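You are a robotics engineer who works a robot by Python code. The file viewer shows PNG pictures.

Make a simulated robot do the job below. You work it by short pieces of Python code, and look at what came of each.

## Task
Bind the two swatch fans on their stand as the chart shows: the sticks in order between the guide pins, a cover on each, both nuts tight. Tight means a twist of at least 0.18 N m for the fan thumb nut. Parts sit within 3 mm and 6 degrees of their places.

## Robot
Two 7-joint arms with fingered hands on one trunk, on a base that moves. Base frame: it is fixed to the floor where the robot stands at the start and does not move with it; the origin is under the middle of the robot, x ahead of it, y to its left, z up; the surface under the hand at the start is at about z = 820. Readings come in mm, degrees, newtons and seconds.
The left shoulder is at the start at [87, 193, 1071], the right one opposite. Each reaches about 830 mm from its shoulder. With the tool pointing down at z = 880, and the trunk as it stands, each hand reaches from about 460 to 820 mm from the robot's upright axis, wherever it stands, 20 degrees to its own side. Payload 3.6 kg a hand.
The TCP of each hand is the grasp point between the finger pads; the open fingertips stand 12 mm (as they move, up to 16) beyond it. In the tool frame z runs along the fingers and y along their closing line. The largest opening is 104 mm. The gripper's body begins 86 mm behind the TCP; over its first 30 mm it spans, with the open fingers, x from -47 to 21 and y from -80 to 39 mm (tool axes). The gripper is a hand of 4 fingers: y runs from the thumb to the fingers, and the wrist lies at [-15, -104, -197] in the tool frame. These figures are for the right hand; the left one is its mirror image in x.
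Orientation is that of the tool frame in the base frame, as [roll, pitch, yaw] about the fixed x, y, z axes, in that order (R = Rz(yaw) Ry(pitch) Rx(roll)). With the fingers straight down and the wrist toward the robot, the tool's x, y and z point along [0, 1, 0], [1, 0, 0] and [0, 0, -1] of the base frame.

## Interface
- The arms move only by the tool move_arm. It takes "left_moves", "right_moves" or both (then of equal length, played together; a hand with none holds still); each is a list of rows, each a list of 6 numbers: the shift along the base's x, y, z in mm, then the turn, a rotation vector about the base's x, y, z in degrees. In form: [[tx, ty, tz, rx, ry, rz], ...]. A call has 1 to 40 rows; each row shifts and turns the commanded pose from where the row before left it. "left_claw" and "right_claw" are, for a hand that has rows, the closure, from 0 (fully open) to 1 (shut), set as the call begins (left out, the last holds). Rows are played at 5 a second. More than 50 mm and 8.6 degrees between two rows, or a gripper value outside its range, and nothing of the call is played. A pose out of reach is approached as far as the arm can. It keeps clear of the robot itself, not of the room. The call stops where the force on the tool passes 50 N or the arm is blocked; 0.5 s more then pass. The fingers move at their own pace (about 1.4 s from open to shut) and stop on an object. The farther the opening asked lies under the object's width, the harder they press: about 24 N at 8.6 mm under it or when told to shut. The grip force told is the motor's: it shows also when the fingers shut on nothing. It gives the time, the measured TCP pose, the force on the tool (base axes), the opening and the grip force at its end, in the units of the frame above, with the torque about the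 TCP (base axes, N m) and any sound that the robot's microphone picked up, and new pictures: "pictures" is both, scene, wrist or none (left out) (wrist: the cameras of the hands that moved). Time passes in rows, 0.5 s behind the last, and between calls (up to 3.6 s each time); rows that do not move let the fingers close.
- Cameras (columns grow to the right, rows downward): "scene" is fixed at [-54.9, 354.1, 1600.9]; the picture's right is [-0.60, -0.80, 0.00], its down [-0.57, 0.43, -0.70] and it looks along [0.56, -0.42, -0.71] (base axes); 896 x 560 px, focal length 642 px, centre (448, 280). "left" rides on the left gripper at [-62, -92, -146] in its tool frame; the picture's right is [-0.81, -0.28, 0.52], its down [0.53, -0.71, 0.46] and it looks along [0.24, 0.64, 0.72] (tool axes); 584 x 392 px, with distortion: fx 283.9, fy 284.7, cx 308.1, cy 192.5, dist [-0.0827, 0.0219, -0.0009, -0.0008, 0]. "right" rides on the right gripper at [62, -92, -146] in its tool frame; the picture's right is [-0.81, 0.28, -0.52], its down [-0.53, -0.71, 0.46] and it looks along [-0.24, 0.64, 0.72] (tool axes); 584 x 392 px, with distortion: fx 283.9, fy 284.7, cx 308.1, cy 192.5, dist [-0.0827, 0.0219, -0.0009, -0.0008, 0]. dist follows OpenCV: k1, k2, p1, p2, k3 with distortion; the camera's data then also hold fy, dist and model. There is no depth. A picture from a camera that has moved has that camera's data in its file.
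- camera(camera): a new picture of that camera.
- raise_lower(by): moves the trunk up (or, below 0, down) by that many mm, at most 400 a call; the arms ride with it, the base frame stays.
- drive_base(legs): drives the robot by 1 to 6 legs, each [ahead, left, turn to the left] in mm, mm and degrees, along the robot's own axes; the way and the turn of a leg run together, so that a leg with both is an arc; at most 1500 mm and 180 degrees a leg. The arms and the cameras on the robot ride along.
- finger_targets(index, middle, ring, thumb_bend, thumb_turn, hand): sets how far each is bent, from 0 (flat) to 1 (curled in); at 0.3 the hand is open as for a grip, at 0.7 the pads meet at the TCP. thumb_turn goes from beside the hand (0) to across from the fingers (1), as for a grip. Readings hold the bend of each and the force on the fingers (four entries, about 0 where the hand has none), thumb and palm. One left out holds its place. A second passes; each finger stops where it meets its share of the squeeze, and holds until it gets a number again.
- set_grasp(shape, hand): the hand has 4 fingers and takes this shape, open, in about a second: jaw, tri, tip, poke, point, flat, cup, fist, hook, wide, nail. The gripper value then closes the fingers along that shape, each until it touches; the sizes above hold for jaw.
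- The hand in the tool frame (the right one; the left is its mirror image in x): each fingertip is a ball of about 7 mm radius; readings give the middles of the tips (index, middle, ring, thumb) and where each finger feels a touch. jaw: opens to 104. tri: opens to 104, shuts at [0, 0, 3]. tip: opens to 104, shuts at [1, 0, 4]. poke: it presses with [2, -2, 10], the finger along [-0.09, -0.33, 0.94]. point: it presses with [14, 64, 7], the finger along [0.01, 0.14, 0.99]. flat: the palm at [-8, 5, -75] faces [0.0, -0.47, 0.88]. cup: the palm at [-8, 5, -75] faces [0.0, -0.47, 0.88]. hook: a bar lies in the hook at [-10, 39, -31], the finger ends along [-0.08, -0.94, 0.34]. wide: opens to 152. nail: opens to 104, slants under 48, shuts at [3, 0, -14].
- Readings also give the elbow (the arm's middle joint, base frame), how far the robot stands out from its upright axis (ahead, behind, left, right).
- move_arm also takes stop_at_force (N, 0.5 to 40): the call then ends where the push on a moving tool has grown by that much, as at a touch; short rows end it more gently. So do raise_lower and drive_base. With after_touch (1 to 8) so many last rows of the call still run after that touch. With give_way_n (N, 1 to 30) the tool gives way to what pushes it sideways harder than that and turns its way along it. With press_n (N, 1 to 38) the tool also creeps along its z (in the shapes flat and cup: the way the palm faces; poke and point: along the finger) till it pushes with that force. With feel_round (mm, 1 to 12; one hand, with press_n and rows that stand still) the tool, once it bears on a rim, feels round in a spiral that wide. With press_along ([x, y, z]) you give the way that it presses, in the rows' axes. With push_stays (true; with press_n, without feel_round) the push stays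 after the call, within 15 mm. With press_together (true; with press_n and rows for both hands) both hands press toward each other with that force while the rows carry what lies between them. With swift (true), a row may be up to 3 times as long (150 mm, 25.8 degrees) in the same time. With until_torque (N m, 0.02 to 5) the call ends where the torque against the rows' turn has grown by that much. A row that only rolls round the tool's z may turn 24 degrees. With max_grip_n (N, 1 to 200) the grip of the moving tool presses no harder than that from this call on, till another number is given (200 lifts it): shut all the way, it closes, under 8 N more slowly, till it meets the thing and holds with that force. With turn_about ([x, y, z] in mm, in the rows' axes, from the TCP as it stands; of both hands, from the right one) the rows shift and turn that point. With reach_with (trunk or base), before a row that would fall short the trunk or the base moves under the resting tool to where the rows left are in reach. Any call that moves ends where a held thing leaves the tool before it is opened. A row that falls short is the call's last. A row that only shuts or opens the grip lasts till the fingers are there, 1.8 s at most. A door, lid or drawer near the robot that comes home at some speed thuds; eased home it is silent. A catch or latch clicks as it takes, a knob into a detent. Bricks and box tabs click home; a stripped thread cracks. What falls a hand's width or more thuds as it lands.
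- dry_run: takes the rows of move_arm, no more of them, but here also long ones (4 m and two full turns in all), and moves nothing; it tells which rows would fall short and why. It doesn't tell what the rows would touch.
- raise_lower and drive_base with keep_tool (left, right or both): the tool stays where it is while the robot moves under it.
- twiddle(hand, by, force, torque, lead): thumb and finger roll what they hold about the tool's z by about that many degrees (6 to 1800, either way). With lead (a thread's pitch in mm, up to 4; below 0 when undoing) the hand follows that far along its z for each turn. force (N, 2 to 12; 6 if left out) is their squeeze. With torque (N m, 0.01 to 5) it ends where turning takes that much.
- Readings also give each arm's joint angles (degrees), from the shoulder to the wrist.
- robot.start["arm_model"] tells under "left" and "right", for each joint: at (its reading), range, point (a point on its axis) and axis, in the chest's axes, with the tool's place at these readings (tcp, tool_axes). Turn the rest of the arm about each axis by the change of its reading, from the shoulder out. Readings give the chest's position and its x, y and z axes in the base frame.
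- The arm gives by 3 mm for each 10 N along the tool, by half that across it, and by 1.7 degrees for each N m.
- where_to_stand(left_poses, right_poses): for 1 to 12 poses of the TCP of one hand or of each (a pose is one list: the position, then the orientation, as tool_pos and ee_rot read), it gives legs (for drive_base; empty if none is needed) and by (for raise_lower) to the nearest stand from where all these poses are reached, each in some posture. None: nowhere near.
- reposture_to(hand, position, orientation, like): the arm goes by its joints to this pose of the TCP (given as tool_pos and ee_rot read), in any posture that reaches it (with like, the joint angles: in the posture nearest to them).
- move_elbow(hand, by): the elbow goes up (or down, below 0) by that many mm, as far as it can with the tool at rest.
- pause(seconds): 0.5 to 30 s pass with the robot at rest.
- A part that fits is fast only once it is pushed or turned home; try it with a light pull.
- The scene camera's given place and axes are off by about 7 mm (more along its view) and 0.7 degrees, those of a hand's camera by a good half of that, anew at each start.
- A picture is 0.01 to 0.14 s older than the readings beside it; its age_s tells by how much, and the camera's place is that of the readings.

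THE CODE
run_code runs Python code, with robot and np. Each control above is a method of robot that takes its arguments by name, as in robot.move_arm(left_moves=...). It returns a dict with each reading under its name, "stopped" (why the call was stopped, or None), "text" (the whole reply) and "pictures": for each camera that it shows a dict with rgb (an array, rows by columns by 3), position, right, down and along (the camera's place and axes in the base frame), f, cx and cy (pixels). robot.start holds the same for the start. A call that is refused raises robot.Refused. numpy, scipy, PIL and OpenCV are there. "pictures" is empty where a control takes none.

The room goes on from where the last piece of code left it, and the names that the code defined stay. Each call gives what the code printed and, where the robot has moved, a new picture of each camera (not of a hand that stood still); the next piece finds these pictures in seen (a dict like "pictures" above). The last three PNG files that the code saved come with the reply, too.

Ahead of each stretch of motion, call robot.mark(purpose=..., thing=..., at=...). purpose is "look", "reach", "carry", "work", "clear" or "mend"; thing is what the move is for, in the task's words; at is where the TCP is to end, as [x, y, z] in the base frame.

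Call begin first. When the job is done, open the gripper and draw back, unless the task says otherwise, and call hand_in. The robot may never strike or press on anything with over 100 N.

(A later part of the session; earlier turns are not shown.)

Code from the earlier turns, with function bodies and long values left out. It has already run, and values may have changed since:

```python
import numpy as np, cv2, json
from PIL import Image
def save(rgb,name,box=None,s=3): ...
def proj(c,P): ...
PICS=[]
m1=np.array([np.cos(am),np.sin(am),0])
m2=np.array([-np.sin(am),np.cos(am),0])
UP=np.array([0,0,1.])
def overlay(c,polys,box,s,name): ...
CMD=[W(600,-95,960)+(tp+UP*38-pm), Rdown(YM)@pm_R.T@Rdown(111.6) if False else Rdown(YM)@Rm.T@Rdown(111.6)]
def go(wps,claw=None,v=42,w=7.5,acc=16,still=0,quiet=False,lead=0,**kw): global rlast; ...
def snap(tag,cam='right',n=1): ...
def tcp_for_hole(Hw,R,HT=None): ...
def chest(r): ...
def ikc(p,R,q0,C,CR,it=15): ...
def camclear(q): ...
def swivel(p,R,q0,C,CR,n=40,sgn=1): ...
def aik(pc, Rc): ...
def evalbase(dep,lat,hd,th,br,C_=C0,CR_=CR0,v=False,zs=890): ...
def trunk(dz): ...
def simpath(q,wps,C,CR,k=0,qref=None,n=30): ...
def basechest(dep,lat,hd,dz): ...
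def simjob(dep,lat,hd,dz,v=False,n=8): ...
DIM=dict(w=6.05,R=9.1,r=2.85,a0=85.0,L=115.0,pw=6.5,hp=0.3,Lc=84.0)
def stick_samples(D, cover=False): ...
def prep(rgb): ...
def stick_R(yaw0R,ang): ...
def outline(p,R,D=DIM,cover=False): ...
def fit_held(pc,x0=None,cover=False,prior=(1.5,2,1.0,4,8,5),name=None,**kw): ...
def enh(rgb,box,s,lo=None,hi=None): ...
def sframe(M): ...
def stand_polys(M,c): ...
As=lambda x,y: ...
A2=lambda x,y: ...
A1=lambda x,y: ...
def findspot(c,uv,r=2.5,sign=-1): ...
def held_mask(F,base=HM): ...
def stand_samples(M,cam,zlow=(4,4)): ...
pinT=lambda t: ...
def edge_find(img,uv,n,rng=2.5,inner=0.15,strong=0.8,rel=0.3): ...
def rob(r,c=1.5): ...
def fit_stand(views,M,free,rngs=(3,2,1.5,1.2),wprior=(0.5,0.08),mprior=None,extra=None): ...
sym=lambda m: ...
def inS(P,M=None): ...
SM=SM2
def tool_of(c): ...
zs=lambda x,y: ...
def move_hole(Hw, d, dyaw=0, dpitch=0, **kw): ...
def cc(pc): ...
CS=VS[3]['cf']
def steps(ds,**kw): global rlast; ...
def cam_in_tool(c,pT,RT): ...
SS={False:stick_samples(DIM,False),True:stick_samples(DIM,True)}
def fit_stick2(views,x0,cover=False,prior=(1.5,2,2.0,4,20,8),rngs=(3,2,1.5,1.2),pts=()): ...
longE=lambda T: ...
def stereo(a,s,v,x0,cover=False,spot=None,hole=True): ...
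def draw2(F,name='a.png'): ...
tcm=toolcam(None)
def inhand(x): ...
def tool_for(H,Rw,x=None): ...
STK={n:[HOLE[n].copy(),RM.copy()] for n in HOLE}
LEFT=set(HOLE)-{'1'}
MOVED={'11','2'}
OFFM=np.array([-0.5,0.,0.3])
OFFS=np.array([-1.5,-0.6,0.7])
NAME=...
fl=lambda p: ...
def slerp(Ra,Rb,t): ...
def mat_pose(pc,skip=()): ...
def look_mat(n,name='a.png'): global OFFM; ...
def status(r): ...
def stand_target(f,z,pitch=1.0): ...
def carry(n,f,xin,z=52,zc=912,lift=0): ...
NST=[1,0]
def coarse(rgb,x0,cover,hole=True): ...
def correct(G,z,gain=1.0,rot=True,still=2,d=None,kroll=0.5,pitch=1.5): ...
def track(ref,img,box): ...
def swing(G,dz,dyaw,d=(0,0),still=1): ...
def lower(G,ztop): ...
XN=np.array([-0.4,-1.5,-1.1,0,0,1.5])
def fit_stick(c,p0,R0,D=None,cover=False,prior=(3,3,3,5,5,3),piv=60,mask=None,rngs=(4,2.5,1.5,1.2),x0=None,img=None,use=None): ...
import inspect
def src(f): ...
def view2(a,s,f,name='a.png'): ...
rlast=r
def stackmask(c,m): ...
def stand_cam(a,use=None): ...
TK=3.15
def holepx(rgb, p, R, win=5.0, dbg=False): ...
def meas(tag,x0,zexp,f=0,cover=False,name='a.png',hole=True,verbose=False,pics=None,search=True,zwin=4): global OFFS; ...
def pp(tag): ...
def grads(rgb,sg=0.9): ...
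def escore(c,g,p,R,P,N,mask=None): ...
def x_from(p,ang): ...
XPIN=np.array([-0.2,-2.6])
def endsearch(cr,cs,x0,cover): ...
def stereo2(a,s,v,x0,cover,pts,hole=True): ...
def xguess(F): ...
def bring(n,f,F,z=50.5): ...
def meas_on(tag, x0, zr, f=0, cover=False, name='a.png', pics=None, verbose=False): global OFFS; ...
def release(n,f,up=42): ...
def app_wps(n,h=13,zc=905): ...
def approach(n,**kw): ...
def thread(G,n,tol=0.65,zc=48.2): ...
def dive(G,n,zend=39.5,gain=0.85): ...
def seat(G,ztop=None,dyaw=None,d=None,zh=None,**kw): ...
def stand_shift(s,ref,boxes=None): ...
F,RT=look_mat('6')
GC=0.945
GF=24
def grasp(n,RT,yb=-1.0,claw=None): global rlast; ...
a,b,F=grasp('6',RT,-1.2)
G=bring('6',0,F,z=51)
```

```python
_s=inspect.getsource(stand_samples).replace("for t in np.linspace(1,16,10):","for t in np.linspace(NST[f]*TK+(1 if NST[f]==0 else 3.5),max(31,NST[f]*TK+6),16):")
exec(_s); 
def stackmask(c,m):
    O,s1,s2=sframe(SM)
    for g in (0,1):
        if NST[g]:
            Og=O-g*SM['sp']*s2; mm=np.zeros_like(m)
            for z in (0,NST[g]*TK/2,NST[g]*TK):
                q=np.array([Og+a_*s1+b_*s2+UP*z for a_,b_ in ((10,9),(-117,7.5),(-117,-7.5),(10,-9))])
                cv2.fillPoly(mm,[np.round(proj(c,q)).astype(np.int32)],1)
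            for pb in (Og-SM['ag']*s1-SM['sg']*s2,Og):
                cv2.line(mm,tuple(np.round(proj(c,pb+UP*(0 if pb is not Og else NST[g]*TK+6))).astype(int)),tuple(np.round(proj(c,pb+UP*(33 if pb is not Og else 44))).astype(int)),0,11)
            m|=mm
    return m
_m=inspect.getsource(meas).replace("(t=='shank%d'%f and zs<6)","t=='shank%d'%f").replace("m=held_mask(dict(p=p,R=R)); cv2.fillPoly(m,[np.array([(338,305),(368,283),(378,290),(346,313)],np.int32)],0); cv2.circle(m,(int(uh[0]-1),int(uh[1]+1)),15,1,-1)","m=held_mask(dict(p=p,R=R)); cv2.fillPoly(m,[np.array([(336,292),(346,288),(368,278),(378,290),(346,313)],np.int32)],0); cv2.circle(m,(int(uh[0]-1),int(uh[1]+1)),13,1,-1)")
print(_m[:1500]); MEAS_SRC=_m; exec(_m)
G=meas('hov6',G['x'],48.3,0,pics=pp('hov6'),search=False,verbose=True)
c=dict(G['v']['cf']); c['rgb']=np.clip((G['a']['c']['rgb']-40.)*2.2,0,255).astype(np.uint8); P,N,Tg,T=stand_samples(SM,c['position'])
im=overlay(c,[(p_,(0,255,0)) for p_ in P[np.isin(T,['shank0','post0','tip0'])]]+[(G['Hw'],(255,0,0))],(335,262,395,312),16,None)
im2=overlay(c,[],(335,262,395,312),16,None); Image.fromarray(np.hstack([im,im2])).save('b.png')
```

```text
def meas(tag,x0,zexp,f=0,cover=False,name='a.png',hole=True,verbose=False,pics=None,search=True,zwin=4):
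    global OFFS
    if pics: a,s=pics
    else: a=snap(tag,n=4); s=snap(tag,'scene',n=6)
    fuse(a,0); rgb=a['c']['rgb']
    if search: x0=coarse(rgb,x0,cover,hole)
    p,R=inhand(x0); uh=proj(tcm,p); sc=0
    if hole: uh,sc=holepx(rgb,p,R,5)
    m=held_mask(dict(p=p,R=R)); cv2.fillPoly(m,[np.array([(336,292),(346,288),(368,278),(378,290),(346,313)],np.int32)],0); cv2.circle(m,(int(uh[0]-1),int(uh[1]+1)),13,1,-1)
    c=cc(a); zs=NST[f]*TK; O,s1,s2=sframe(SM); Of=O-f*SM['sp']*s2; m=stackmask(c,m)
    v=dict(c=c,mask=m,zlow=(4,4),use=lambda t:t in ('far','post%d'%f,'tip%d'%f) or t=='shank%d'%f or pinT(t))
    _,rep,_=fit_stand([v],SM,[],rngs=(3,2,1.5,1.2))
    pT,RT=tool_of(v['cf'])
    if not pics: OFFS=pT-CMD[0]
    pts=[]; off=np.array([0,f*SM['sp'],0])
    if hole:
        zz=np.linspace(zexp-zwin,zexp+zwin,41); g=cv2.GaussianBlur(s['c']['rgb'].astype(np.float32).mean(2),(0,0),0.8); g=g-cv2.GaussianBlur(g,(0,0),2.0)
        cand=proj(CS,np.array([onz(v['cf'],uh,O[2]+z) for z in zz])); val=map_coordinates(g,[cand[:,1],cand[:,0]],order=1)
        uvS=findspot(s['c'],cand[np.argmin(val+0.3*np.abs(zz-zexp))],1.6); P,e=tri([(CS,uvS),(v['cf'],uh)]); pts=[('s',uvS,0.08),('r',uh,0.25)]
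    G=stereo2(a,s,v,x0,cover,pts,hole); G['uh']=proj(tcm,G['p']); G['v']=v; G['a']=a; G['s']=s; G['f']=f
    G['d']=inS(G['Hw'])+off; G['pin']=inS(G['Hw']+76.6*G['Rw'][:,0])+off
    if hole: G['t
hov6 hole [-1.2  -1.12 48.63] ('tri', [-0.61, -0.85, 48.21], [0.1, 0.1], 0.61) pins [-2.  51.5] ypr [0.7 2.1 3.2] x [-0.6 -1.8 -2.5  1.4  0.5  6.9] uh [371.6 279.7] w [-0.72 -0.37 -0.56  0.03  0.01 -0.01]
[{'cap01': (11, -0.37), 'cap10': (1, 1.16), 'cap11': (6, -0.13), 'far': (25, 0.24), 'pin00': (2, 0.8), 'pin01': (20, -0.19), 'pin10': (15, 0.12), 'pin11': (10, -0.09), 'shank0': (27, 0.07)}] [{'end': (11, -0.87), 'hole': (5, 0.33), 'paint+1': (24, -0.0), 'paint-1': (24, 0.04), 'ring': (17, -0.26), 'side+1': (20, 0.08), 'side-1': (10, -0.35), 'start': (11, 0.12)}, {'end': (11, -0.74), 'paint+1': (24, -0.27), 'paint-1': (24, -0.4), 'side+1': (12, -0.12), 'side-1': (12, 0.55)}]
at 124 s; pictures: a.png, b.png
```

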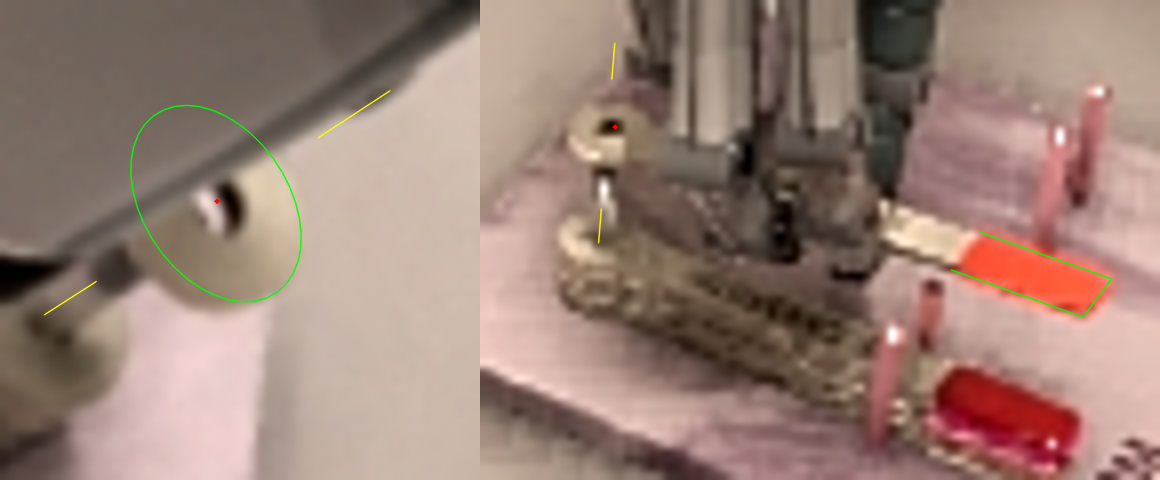

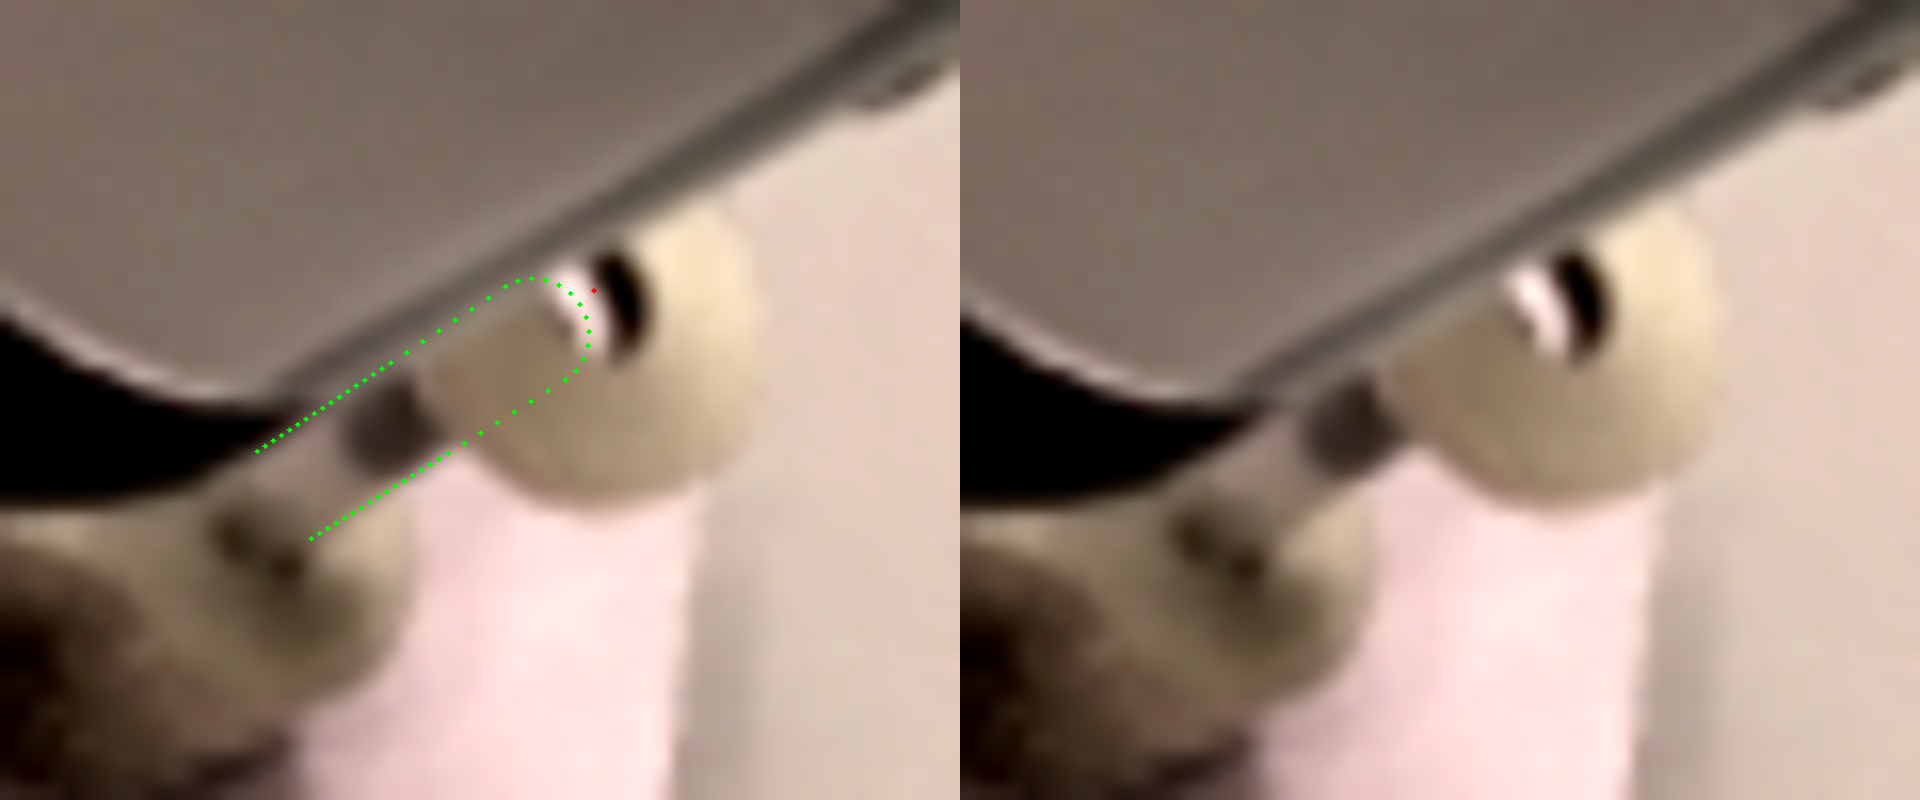

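```python
def dive(G,n,zend=39.5,gain=0.85):
    f=G['f']; D=G['tri0']*0.75+G['d']*0.25; d=-gain*D[:2]; dz=D[2]-zend; h=max(D[2]-47.4,0.5); rest=dz-h
    rows=[[d[0],d[1],-h]] if h<2 else [[d[0]*.6,d[1]*.6,-h*.4],[d[0]*.4,d[1]*.4,-h*.6]]
    steps(rows+[[0,0,-rest*w_] for w_ in (.14,.26,.34,.26)])
    G2=meas_on('thr'+n,G['x'],(36,48),f,cover=n[0]=='c'); print('  pitch change',np.round(G2['x'][4]-G['x'][4],1)); return G2
G0=G; G=dive(G,'6')
```

```text
t 125.1 None F [0.2, -0.4, 0.0] err [-0.1 -0.5 -2.3] w 9.2 [3.9, 3.7, 0.1, 0.0, 7.4, 0.0]
thr6 z 37.5 hole [ 0.14  1.74 38.86] pins [ 0.4 42.3] ypr [1.  2.6 3.7] x [-0.3 -1.  -1.4  1.6  0.1  7.4] uh [371.8 279.8] w [-0.31  0.68 -0.31  0.01 -0.01  0.18]
  pitch change -0.4
at 125 s; pictures: scene, right, a.png
```

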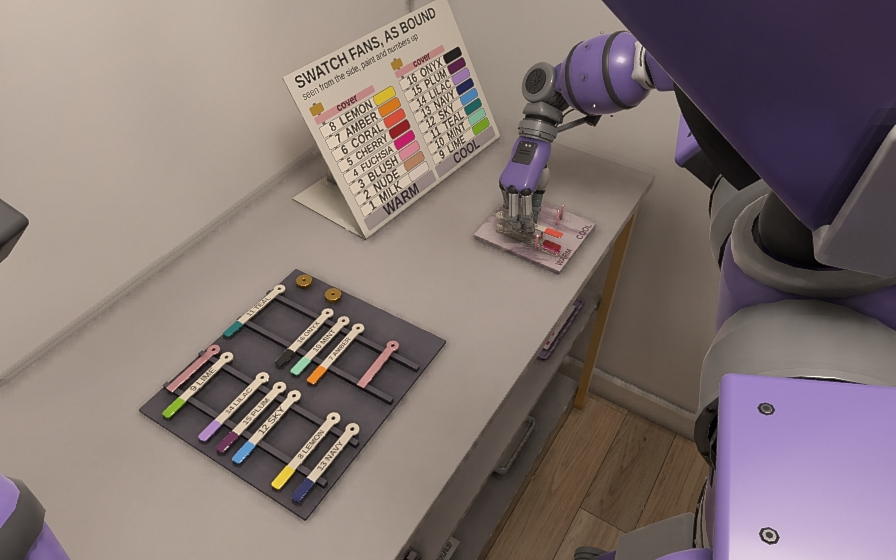

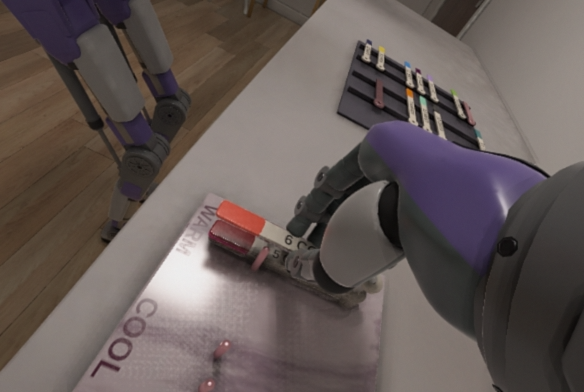

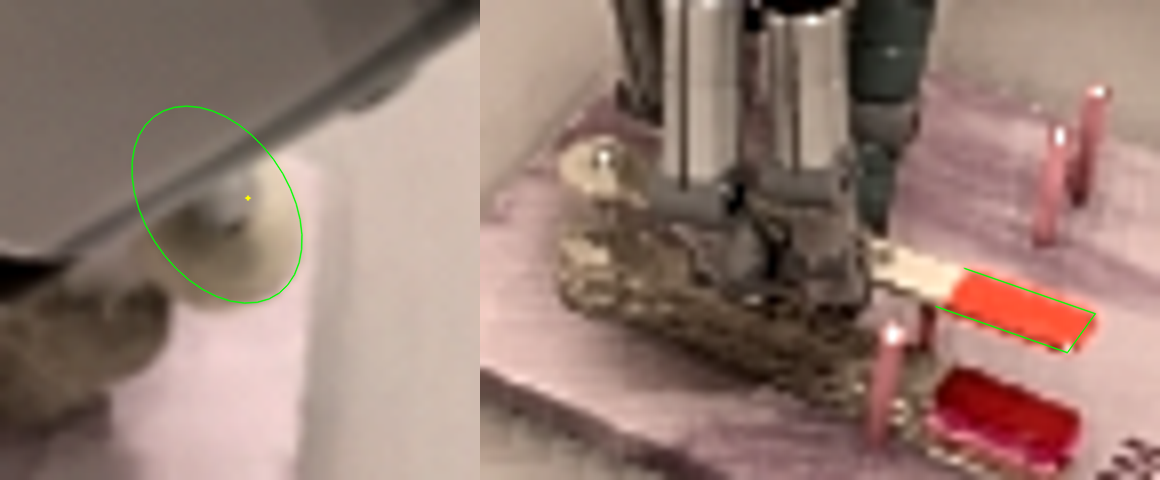

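```python
a,s=seat(G,d=(0,-0.4))
```

```text
t 126.7 None q [55.0, 78.5, -69.5, 60.9, 138.6, -76.8, -109.8] F [-0.8, 0.6, 2.5] w 9.4 [4.5, 4.7, 0.1, 0.0, 8.1, 0.0] err [-0.4 -0.9 -0.1]
  dyaw -0.04 dz 17.7 [[9.4, 11.0, 3.6], [-9.3, 11.3, 2.8], [-24.4, -4.3, -65.9], [-0.3, -11.4, 1.7]] [[8.2, 5.5, 3.9], [-9.9, 7.5, 3.7], None, [0.0, -5.3, 2.1]]
at 127 s; pictures: scene, right, a.png
```

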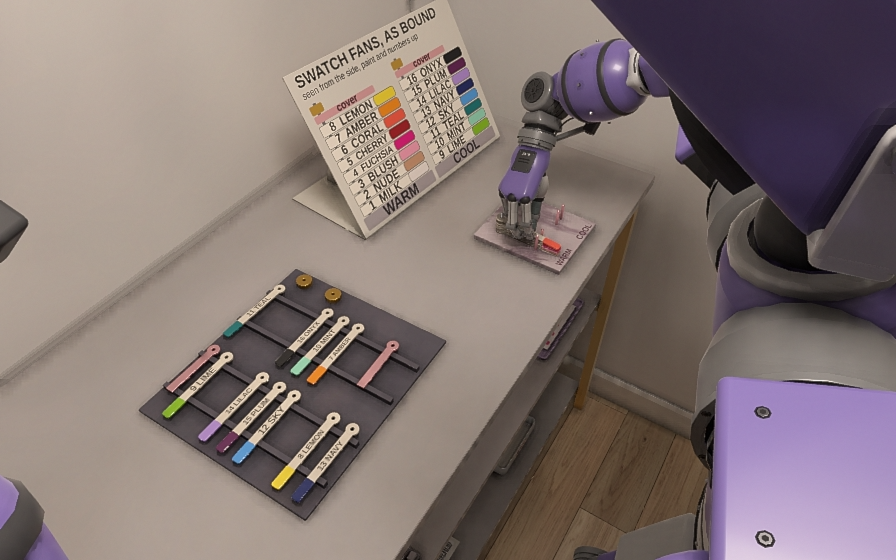

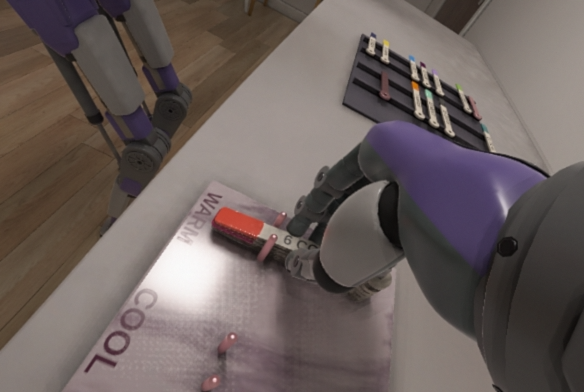

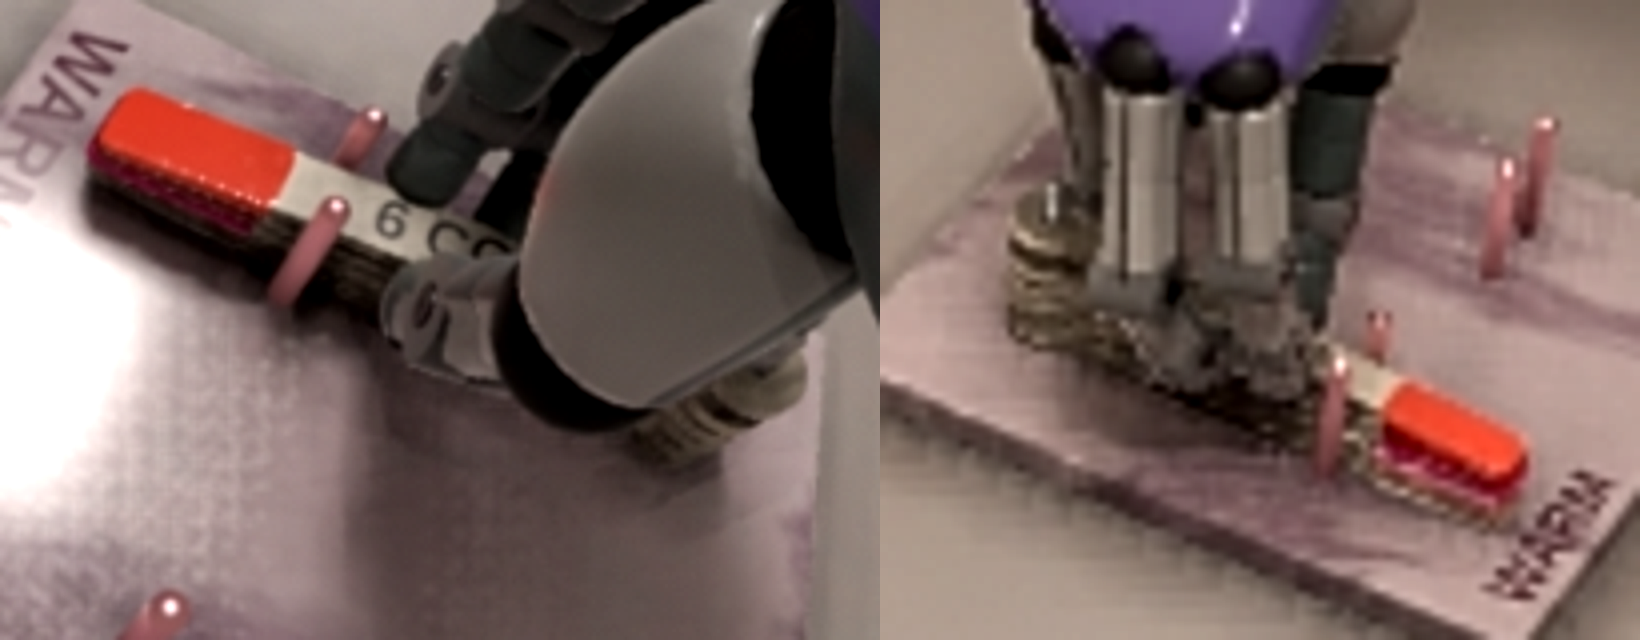

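```python
a,s=release('6',0)
```

```text
t 128.6 None q [56.7, 83.6, -67.3, 67.3, 137.7, -78.2, -105.3] F [0.0, 0.2, -0.4] w 12.5 [0.0, 0.0, 0.0, 0.0, 0.1, 0.1] err [ 1.8 -0.8 -1.5]
at 129 s; pictures: scene, right, c.png
```

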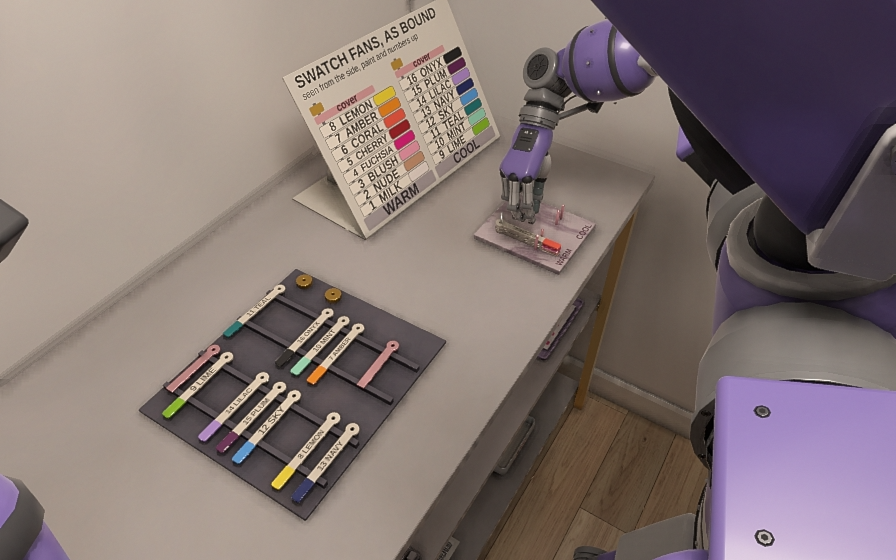

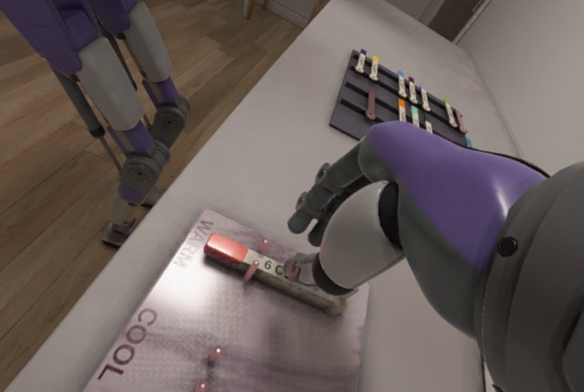

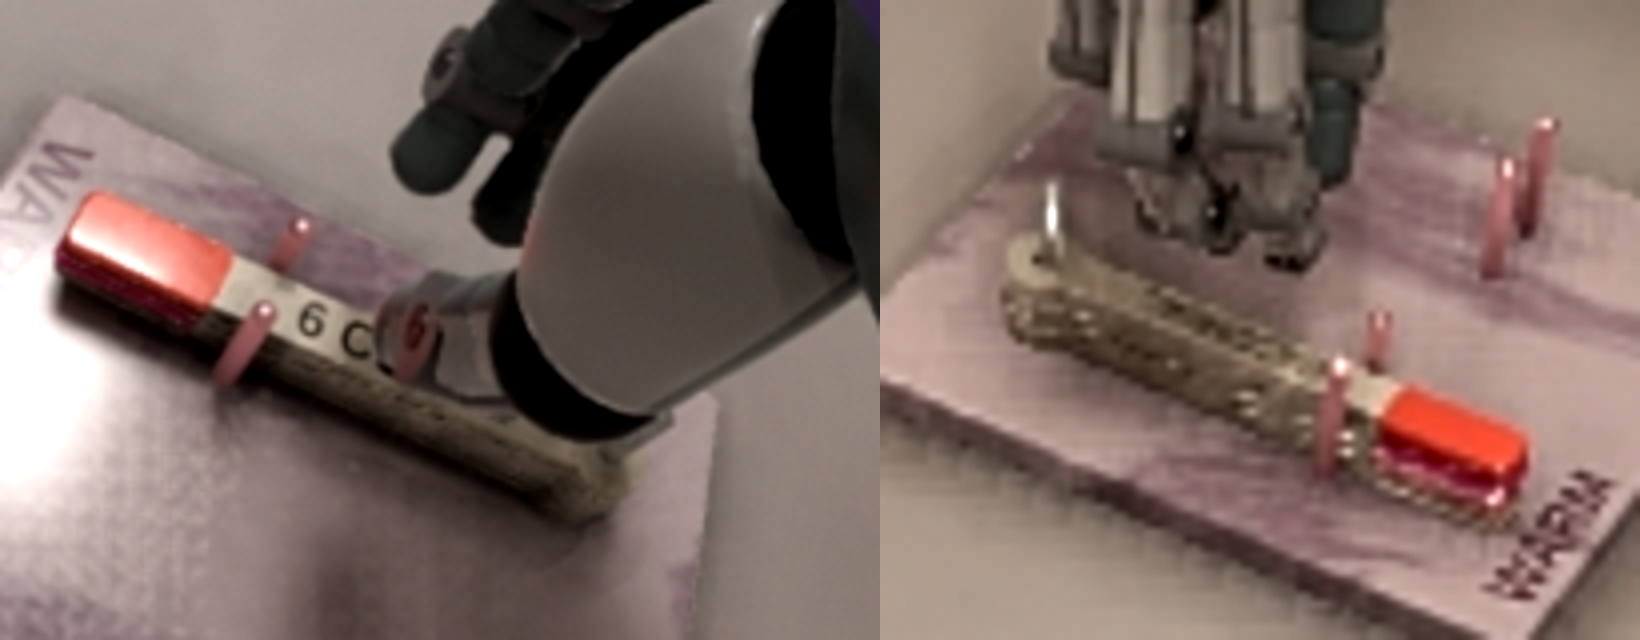

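```python
Z0=np.zeros((560,896),np.uint8)
def stack_h(s,f,cover=False):
    cs=dict(CS); cs['rgb']=s['c']['rgb']; H,Rw=stand_target(f,NST[f]*TK,0)
    F2=fit_stick(cs,H,Rw,cover=cover,prior=(.3,.6,3,.8,1.0,.02),rngs=(1.5,1.2,1.2),use=['hole'],mask=Z0); return F2,inS(F2['p']),inS(F2['p']+100*F2['R'][:,0])
print(stack_h(s,0)[1:])
s0=[p for p in PICS if p['cam']=='scene'][0]
def update_mat(s,names):
    c=cc(s); ol=[]
    for n in names:
        H,Rw=STK[n]; cov=n[0]=='c'; best=None; g=grads(c['rgb'],0.7); P,N,T=SS[cov]
        for dy in np.arange(-8,8.1,0.5):
            for yw in np.arange(-4,4.1,1.):
                R=stick_R(Rw,[yw,0,0]); p=H+Rw@np.array([60,dy,0])-R@np.array([60,0,0]); sc=escore(c,g,p,R,P,N)
                if best is None or sc>best[0]: best=(sc,p,R)
        F=fit_stick(c,best[1],best[2],cover=cov,prior=(1.5,3,.02,3,.02,.02),rngs=(1.5,1.2),mask=Z0); d=Rw.T@(F['p']+60*F['R'][:,0]-H-60*Rw[:,0])
        yw=np.degrees(np.arcsin(F['R'][:,0]@Rw[:,1])); print(n,'shift',np.round(d,1),'yaw',round(yw,1),'along m1',round(float((F['p']+56*F['R'][:,0])@m1),1)); ol+=outline(F['p'],F['R'],DIM,cov)
        if np.abs(d).max()>1.3 or abs(yw)>1.2: STK[n]=[F['p'],F['R']]; MOVED.add(n)
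    overlay(c,ol,(130,260,460,530),4,'a.png')
update_mat(s,sorted(LEFT))
```

```text
(array([-0.32,  0.98, 20.62]), array([-100.27,   -1.1 ,   18.11]))
10 shift [0.1 0.  0. ] yaw -0.0 along m1 564.0
11 shift [ 0.2 -3.6  0. ] yaw -1.8 along m1 695.3
12 shift [ 0.2 -3.9  0. ] yaw 1.1 along m1 536.3
13 shift [-0. -0.  0.] yaw 0.0 along m1 436.5
14 shift [0.1 0.  0. ] yaw 0.0 along m1 596.2
15 shift [ 0.1 -0.1  0. ] yaw -0.1 along m1 564.4
16 shift [0.2 1.9 0. ] yaw 1.0 along m1 594.1
7 shift [ 0.2 -2.6  0. ] yaw 1.1 along m1 534.8
8 shift [0.3 0.  0. ] yaw 0.0 along m1 468.4
9 shift [ 0.2 -4.9  0. ] yaw 0.8 along m1 665.0
cL shift [ 0.2 -0.1  0. ] yaw -0.3 along m1 692.0
cR shift [ 0.1 -1.8  0. ] yaw 1.8 along m1 470.0
at 129 s; pictures: a.png
```

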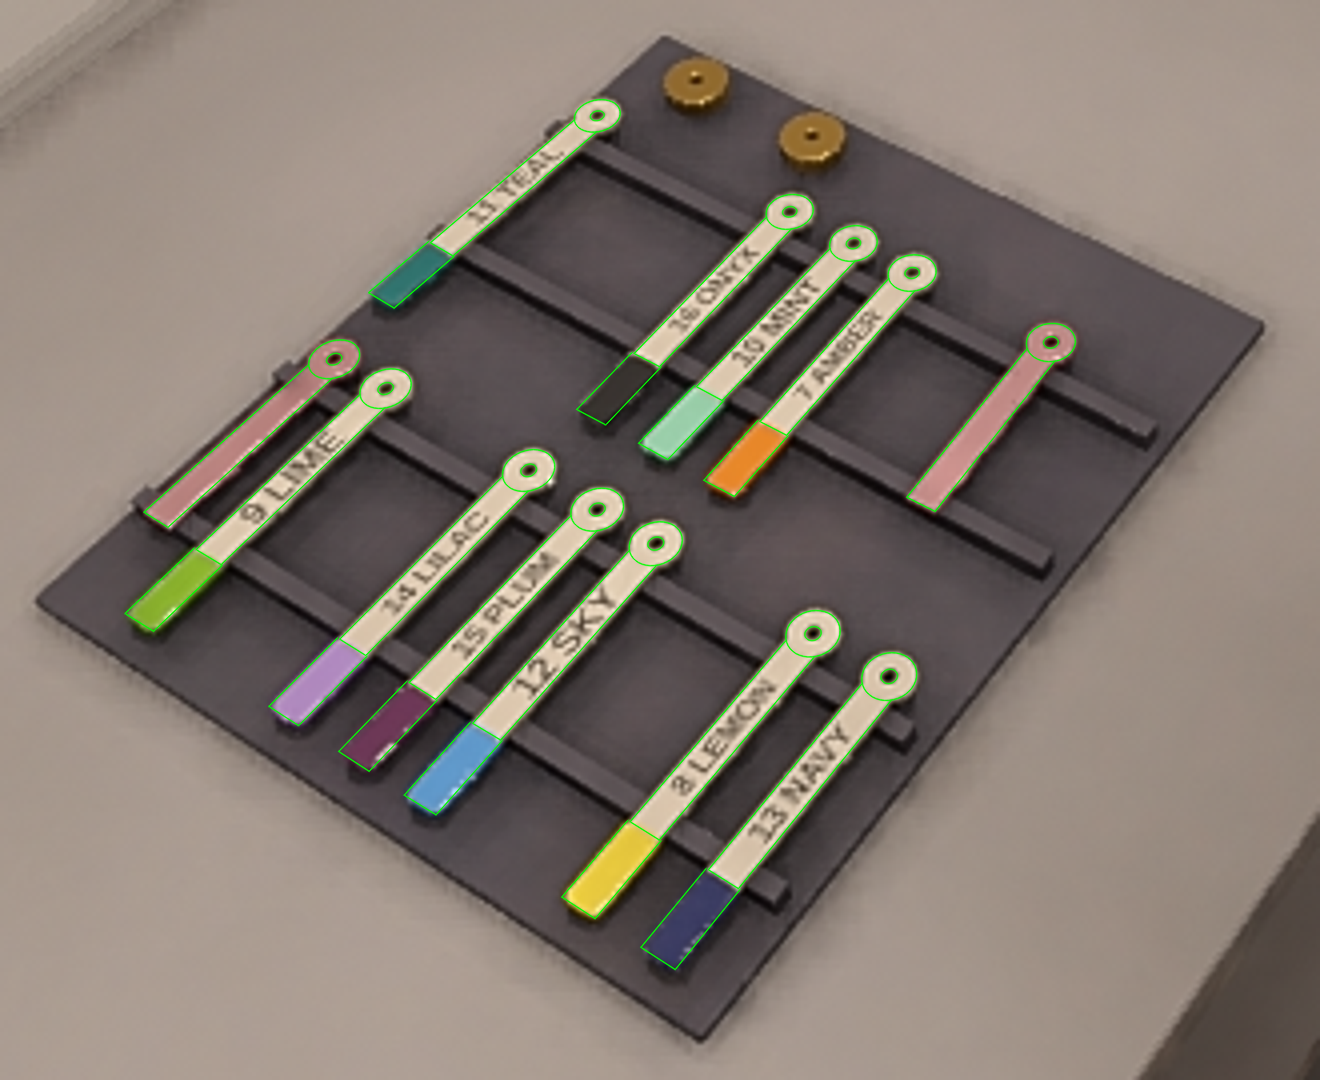

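```python
TK=3.2
def need_y(n):
    c0=STK[n][0]+50*STK[n][1][:,0]; best=99
    for k in LEFT-{n}:
        d=STK[k][0]+50*STK[k][1][:,0]-c0
        if abs(d@m2)<30 and d@m1>0: best=min(best,d@m1)
    return max(30.3-(best-6),0.3)
def xat(y,dz=0):
    x=np.array(XN,float); x[1]=-0.6-y; x[2]+=dz; return x
def app_wps(n,h=13,zc=905):
    p,R=tool_for(*STK[n],xat(min(need_y(n),2.0))); p=p-OFFM
    p0,R0=CMD; ts=0.5; mid=p0+(p-p0)*ts; mid[2]=zc+5
    pre=p0+(p-p0)*0.9; pre[2]=p[2]+h+24
    return p,[(mid,slerp(R0,R,ts)),(pre,slerp(R0,R,0.93)),(p+UP*h,R)]
def grasp(n,RT,claw=None,dz=0):
    global rlast
    y=need_y(n); x=xat(y,dz); R=tool_for(*STK[n],x)[1]; Rc=R@RT.T@CMD[1]; Rc=slerp(R,Rc,0.7)
    P=lambda y_,h:(tool_for(*STK[n],xat(y_,dz))[0]-OFFM+UP*h,Rc)
    wps=[P(y,6),P(y,0)] if y<2.5 else [P(min(y,2.8),5.5),P(max(min(y,2.8),y-2.6),2.7),P(y,0)]
    r=go(wps,v=8 if y<2.5 else 5,acc=5 if y<2.5 else 3,quiet=True,claw=claw); status(r); print('need',round(y,1),r['right_touch'])
    a=snap('at'+n,n=2)
    r=robot.move_arm(right_moves=[[0]*6],right_claw=GC,max_grip_n=GF); rlast=r; status(r); print(r['right_fingertips'],r['right_touch'],r['right_grasp_force'])
    b=snap('grip'+n,n=2); LEFT.discard(n)
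    cov=n[0]=='c'; Fa=fit_held(a,xat(min(y,2.2),dz),cover=cov,prior=(1.5,3,1,4,.3,2.5)); Fb=fit_held(b,[-0.4,-0.5,-0.3,1.2,0,1.9],cover=cov,prior=(1.5,3,1,4,1,4))
    print('at',np.round(Fa['x'],1),'grip',np.round(Fb['x'],1),np.round(proj(tcm,Fb['p']),1))
    Image.fromarray(np.hstack([enh(q['c']['rgb'],(205,165,405,345),4,20,230) for q in (a,b)])).save('b.png'); return a,b,Fb
print({n:round(need_y(n),1) for n in LEFT})
r=approach('7'); F,RT=look_mat('7')
```

```text
{'11': 0.3, 'cL': 0.3, '14': 0.3, '8': 0.3, '9': np.float64(9.5), '13': np.float64(4.3), '12': np.float64(8.5), '16': 0.3, '7': np.float64(7.2), '10': np.float64(6.1), 'cR': 0.3, '15': np.float64(4.4)}
t 132.0 None q [58.3, 42.1, -65.5, 103.2, 18.3, -67.2, 77.0] F [-0.2, 0.6, 0.0] w 12.5 [0.1, 0.1, 0.0, 0.0, 0.0, 0.1] err [0.2 0.6 1.3]
look 7 w [-0.77 -0.3  -0.5  -0.05  0.1  -0.02] 4 stick [-0.21 -0.13  0.01  0.22  0.01 -0.  ] rms 0.32 off [ 0.38 -0.66  0.08]
at 132 s; pictures: scene, right, a.png
```

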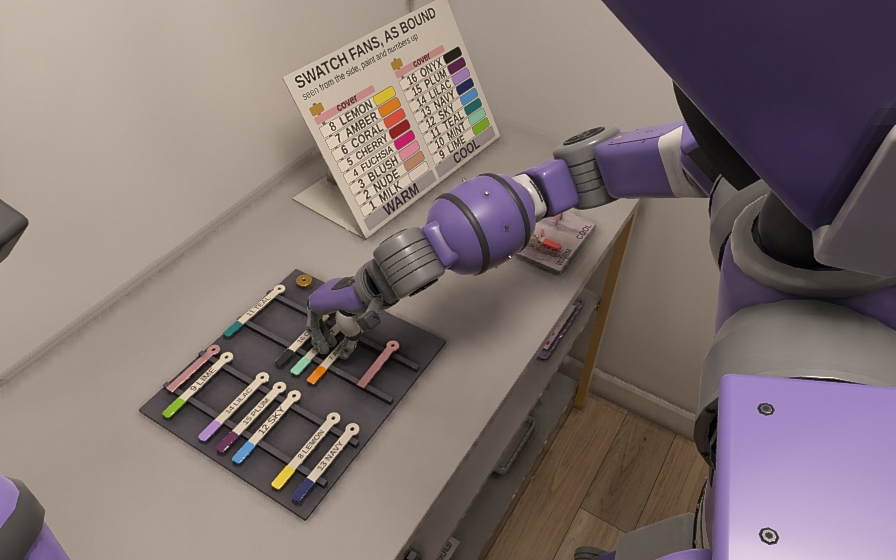

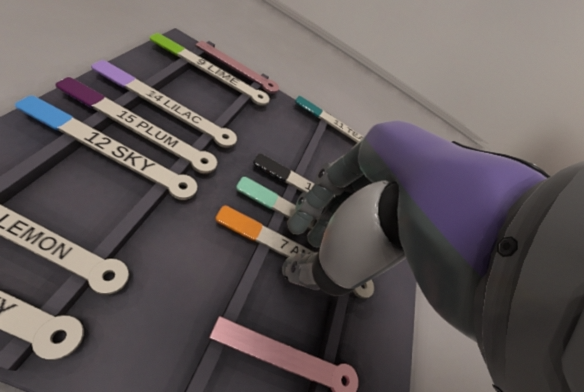

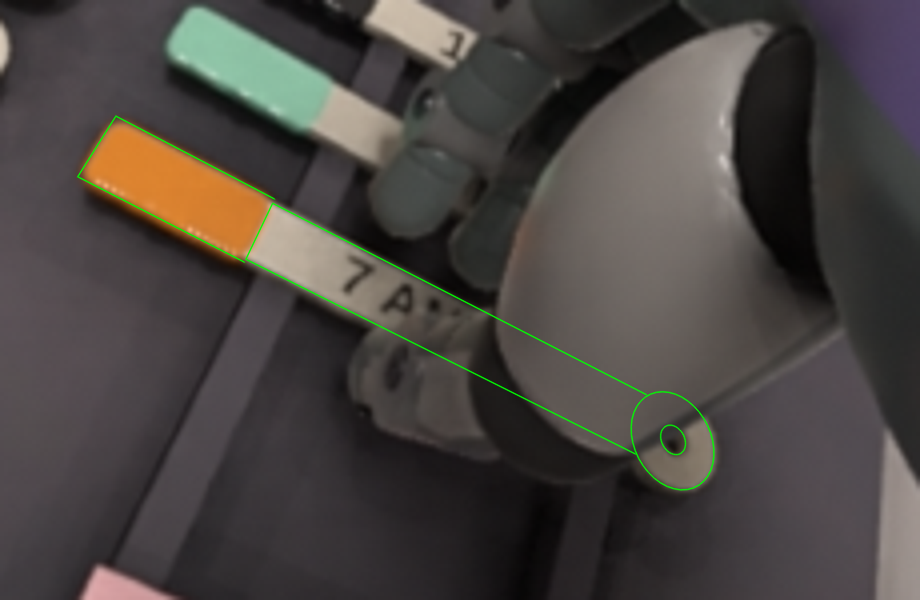

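```python
a,b,F=grasp('7',RT)
```

```text
t 133.2 None q [56.9, 41.7, -65.9, 102.6, 16.1, -66.4, 77.7] F [1.3, -0.6, 1.1] w 12.5 [0.0, 1.5, 0.0, 0.1, 0.0, 0.1] err [ 1.1 -1.6 -0.1]
need 7.3 [None, [-9.2, 29.9, 2.7], None, None]
t 134.3 None q [56.8, 41.7, -65.9, 102.6, 16.2, -66.3, 77.7] F [-0.6, 0.0, -0.3] w 9.3 [6.4, 5.7, 0.1, 0.0, 12.2, 0.0] err [1.7 1.1 0.5]
[[7.5, 12.1, 3.2], [-9.2, 11.4, 3.0], [-25.3, -6.7, -60.4], [0.2, -9.3, 2.1]] [[8.2, 7.4, 4.1], [-9.4, 6.8, 3.0], None, [0.0, -5.0, 2.5]] 12.9
at [ 0.7 -2.5 -1.1 -1.  -0.2  2. ] grip [ 0.4 -2.1 -0.2 -1.2  0.4  3.3] [371.8 281.2]
at 134 s; pictures: scene, right, b.png
```

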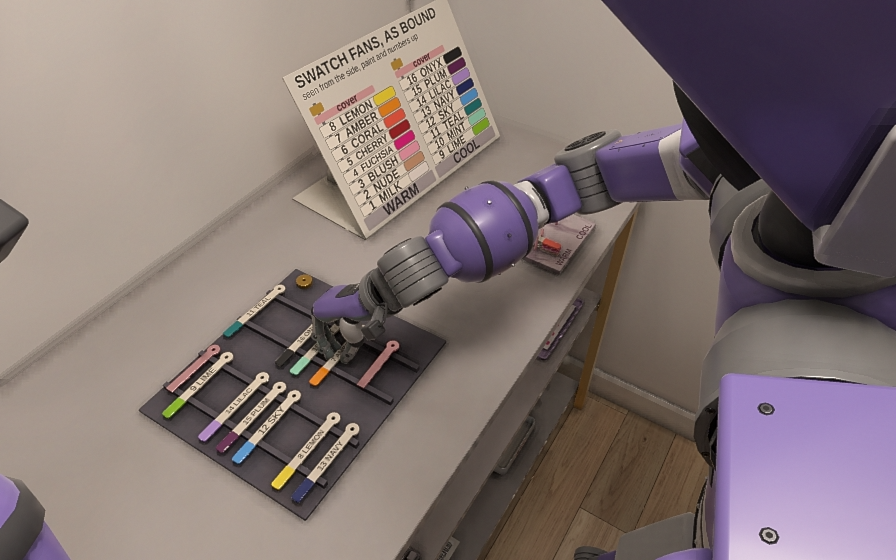

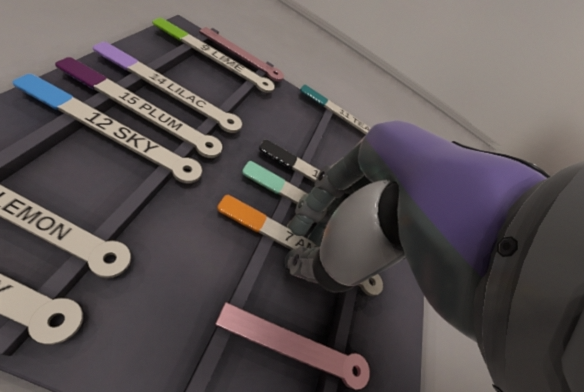

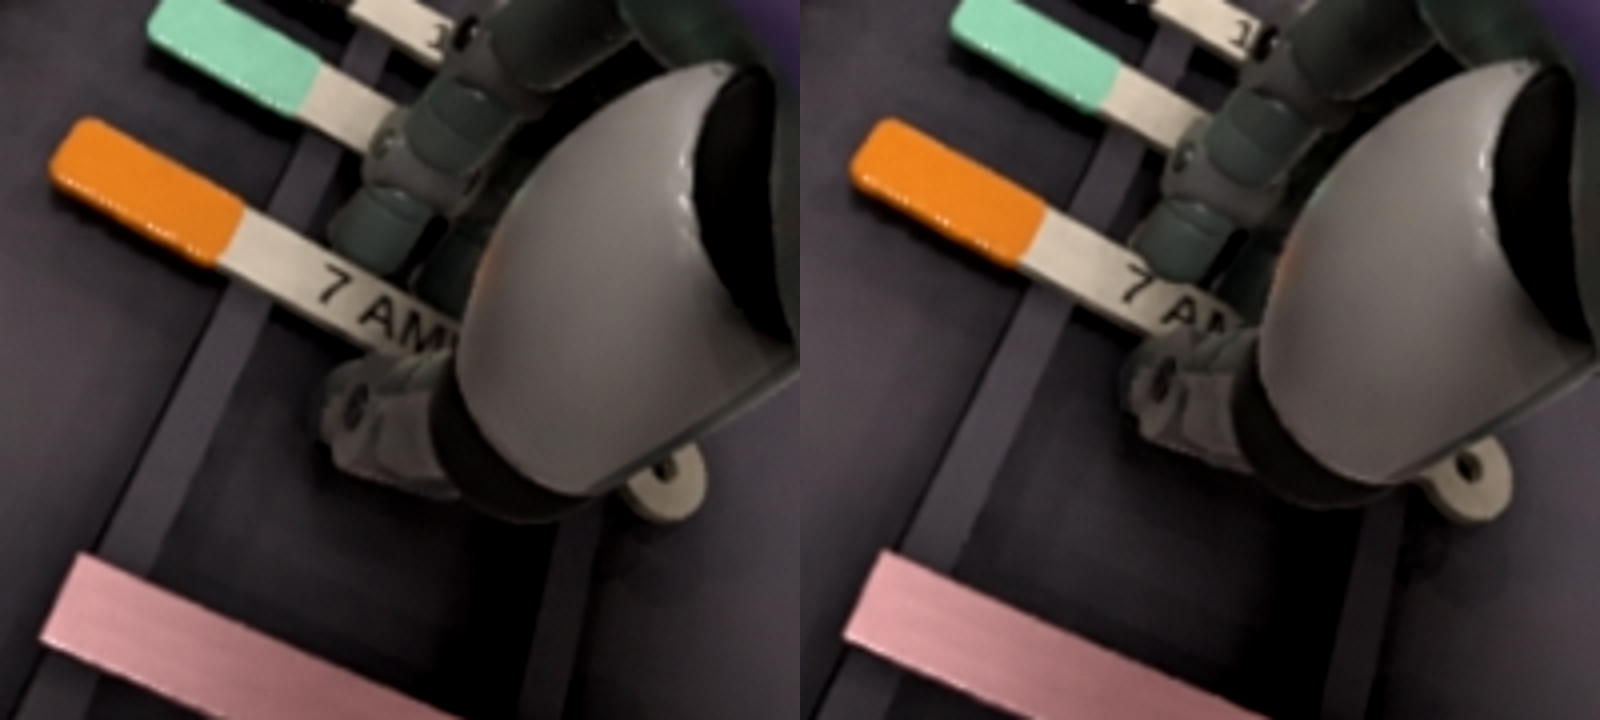

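```python
def xguess(F):
    x=np.array(F['x']); return np.array([x[0]-0.3,x[1]-0.4,x[2]-1.9,x[3],x[4]+1.0,x[5]+3.0])
def bring(n,f,F,z=50.5):
    xin=xguess(F); XPIN[:]=xin[1:3]; H,Rw=stand_target(f,z); p,R=tool_for(H,Rw,xin)
    robot.mark(purpose='carry',thing=NAME[n],at=fl(p-OFFS-UP*(z-max(20,NST[f]*TK+7))))
    r=carry(n,f,xin,z=z,lift=25); status(r); print(r['right_fingertips'],r['right_touch'])
    return meas('hov'+n,xin,z,f,cover=n[0]=='c',search=False,zwin=4.5)
G=bring('7',0,F,z=50.5)
```

```text
t 138.3 None q [53.0, 79.7, -64.2, 60.7, 138.8, -82.1, -110.6] F [-0.7, -0.3, -0.3] w 9.1 [4.2, 4.1, 0.0, 0.1, 8.3, 0.1] err [-1.6 -0.1 -0.2]
[[9.5, 11.2, 3.8], [-9.2, 10.8, 3.2], [-25.4, -3.6, -66.1], [-0.5, -11.3, 3.0]] [[9.4, 6.4, 3.8], [-9.2, 6.4, 3.1], None, [0.1, -6.4, 2.1]]
hov7 hole [-0.62  0.36 53.12] ('tri', [-1.04, 0.73, 53.32], [-0.28, -0.27], 0.6) pins [-1.1 53.9] ypr [ 1.1  0.6 -1.1] x [ 0.2 -2.1 -2.3  0.   2.   5.7] uh [371.8 279.9] w [ 0.15 -0.15  0.55 -0.05  0.09 -0.08]
at 138 s; pictures: scene, right, a.png
```

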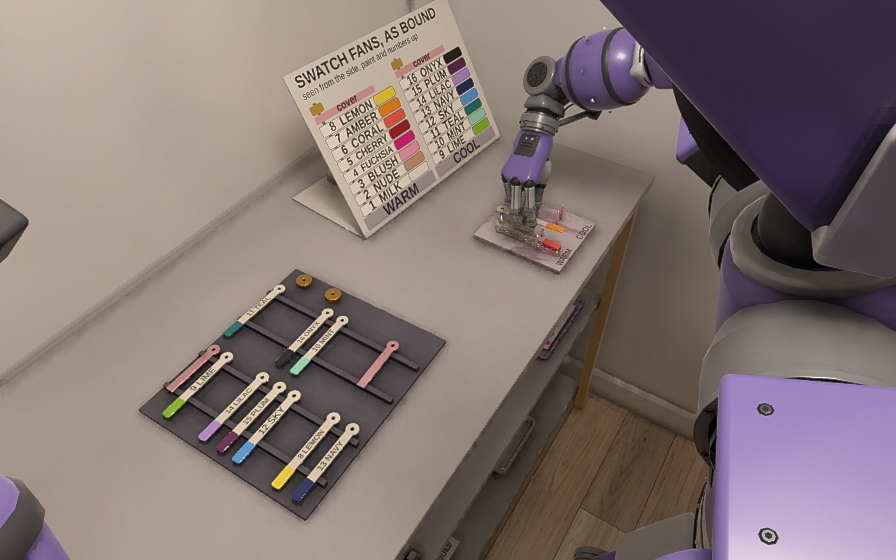

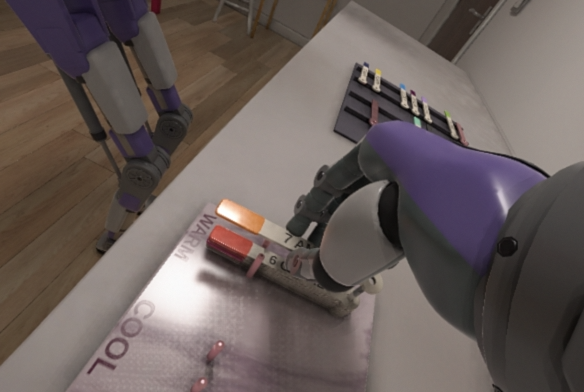

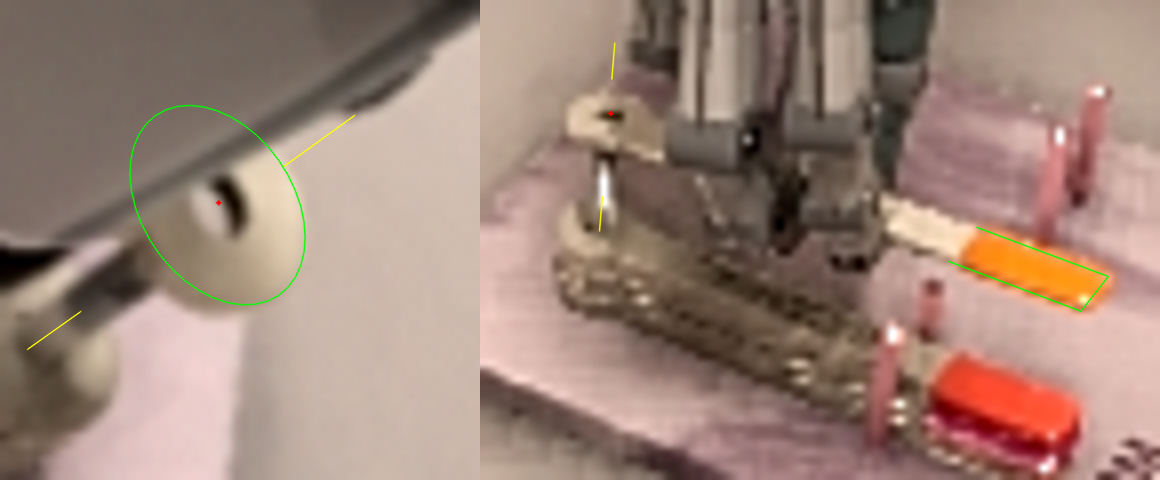

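```python
def center(G,n,z=48.3,rot=False):
    D=G['tri0']*0.6+G['d']*0.4; correct(G,z,rot=rot,gain=0.9,d=D,still=1)
    return meas('hov'+n,G['x'],z,G['f'],cover=n[0]=='c',search=False,zwin=3,name='b.png')
G=center(G,'7'); G0=G
if np.hypot(*G['tri0'][:2])<1.6 and np.hypot(*(G['tri0']-G['d'])[:2])<1: G=dive(G,'7')
```

```text
t 139.2 None q [53.0, 78.6, -64.2, 59.2, 138.4, -82.4, -111.2] F [0.6, -0.1, -0.2] w 9.0 [3.9, 4.1, 0.0, 0.0, 8.0, 0.0] err [0.4 0.5 0.2]
hov7 hole [ 0.74  1.02 47.1 ] ('tri', [0.77, 1.11, 47.15], [-0.07, -0.07], 0.63) pins [-1.8 48.7] ypr [ 2.1  1.2 -0.6] x [ 0.2 -2.4 -2.7  1.1  1.3  6.3] uh [371.3 278.4] w [-0.49 -0.53  0.29 -0.09  0.15 -0.07]
t 140.5 None F [-0.6, 0.0, 0.2] err [ 0.2 -1.2  0.9] w 9.4 [3.6, 4.3, 0.0, 0.0, 7.7, 0.0]
thr7 z 36.25 hole [ 0.13 -0.81 38.78] pins [-3.5 41.4] ypr [ 2.   2.  -1.1] x [ 0.2 -2.1 -2.6  0.7  0.3  5.8] uh [370.4 279.8] w [-0.86  0.14 -0.45 -0.01  0.02  0.12]
  pitch change -1.0
at 141 s; pictures: scene, right, b.png, a.png
```

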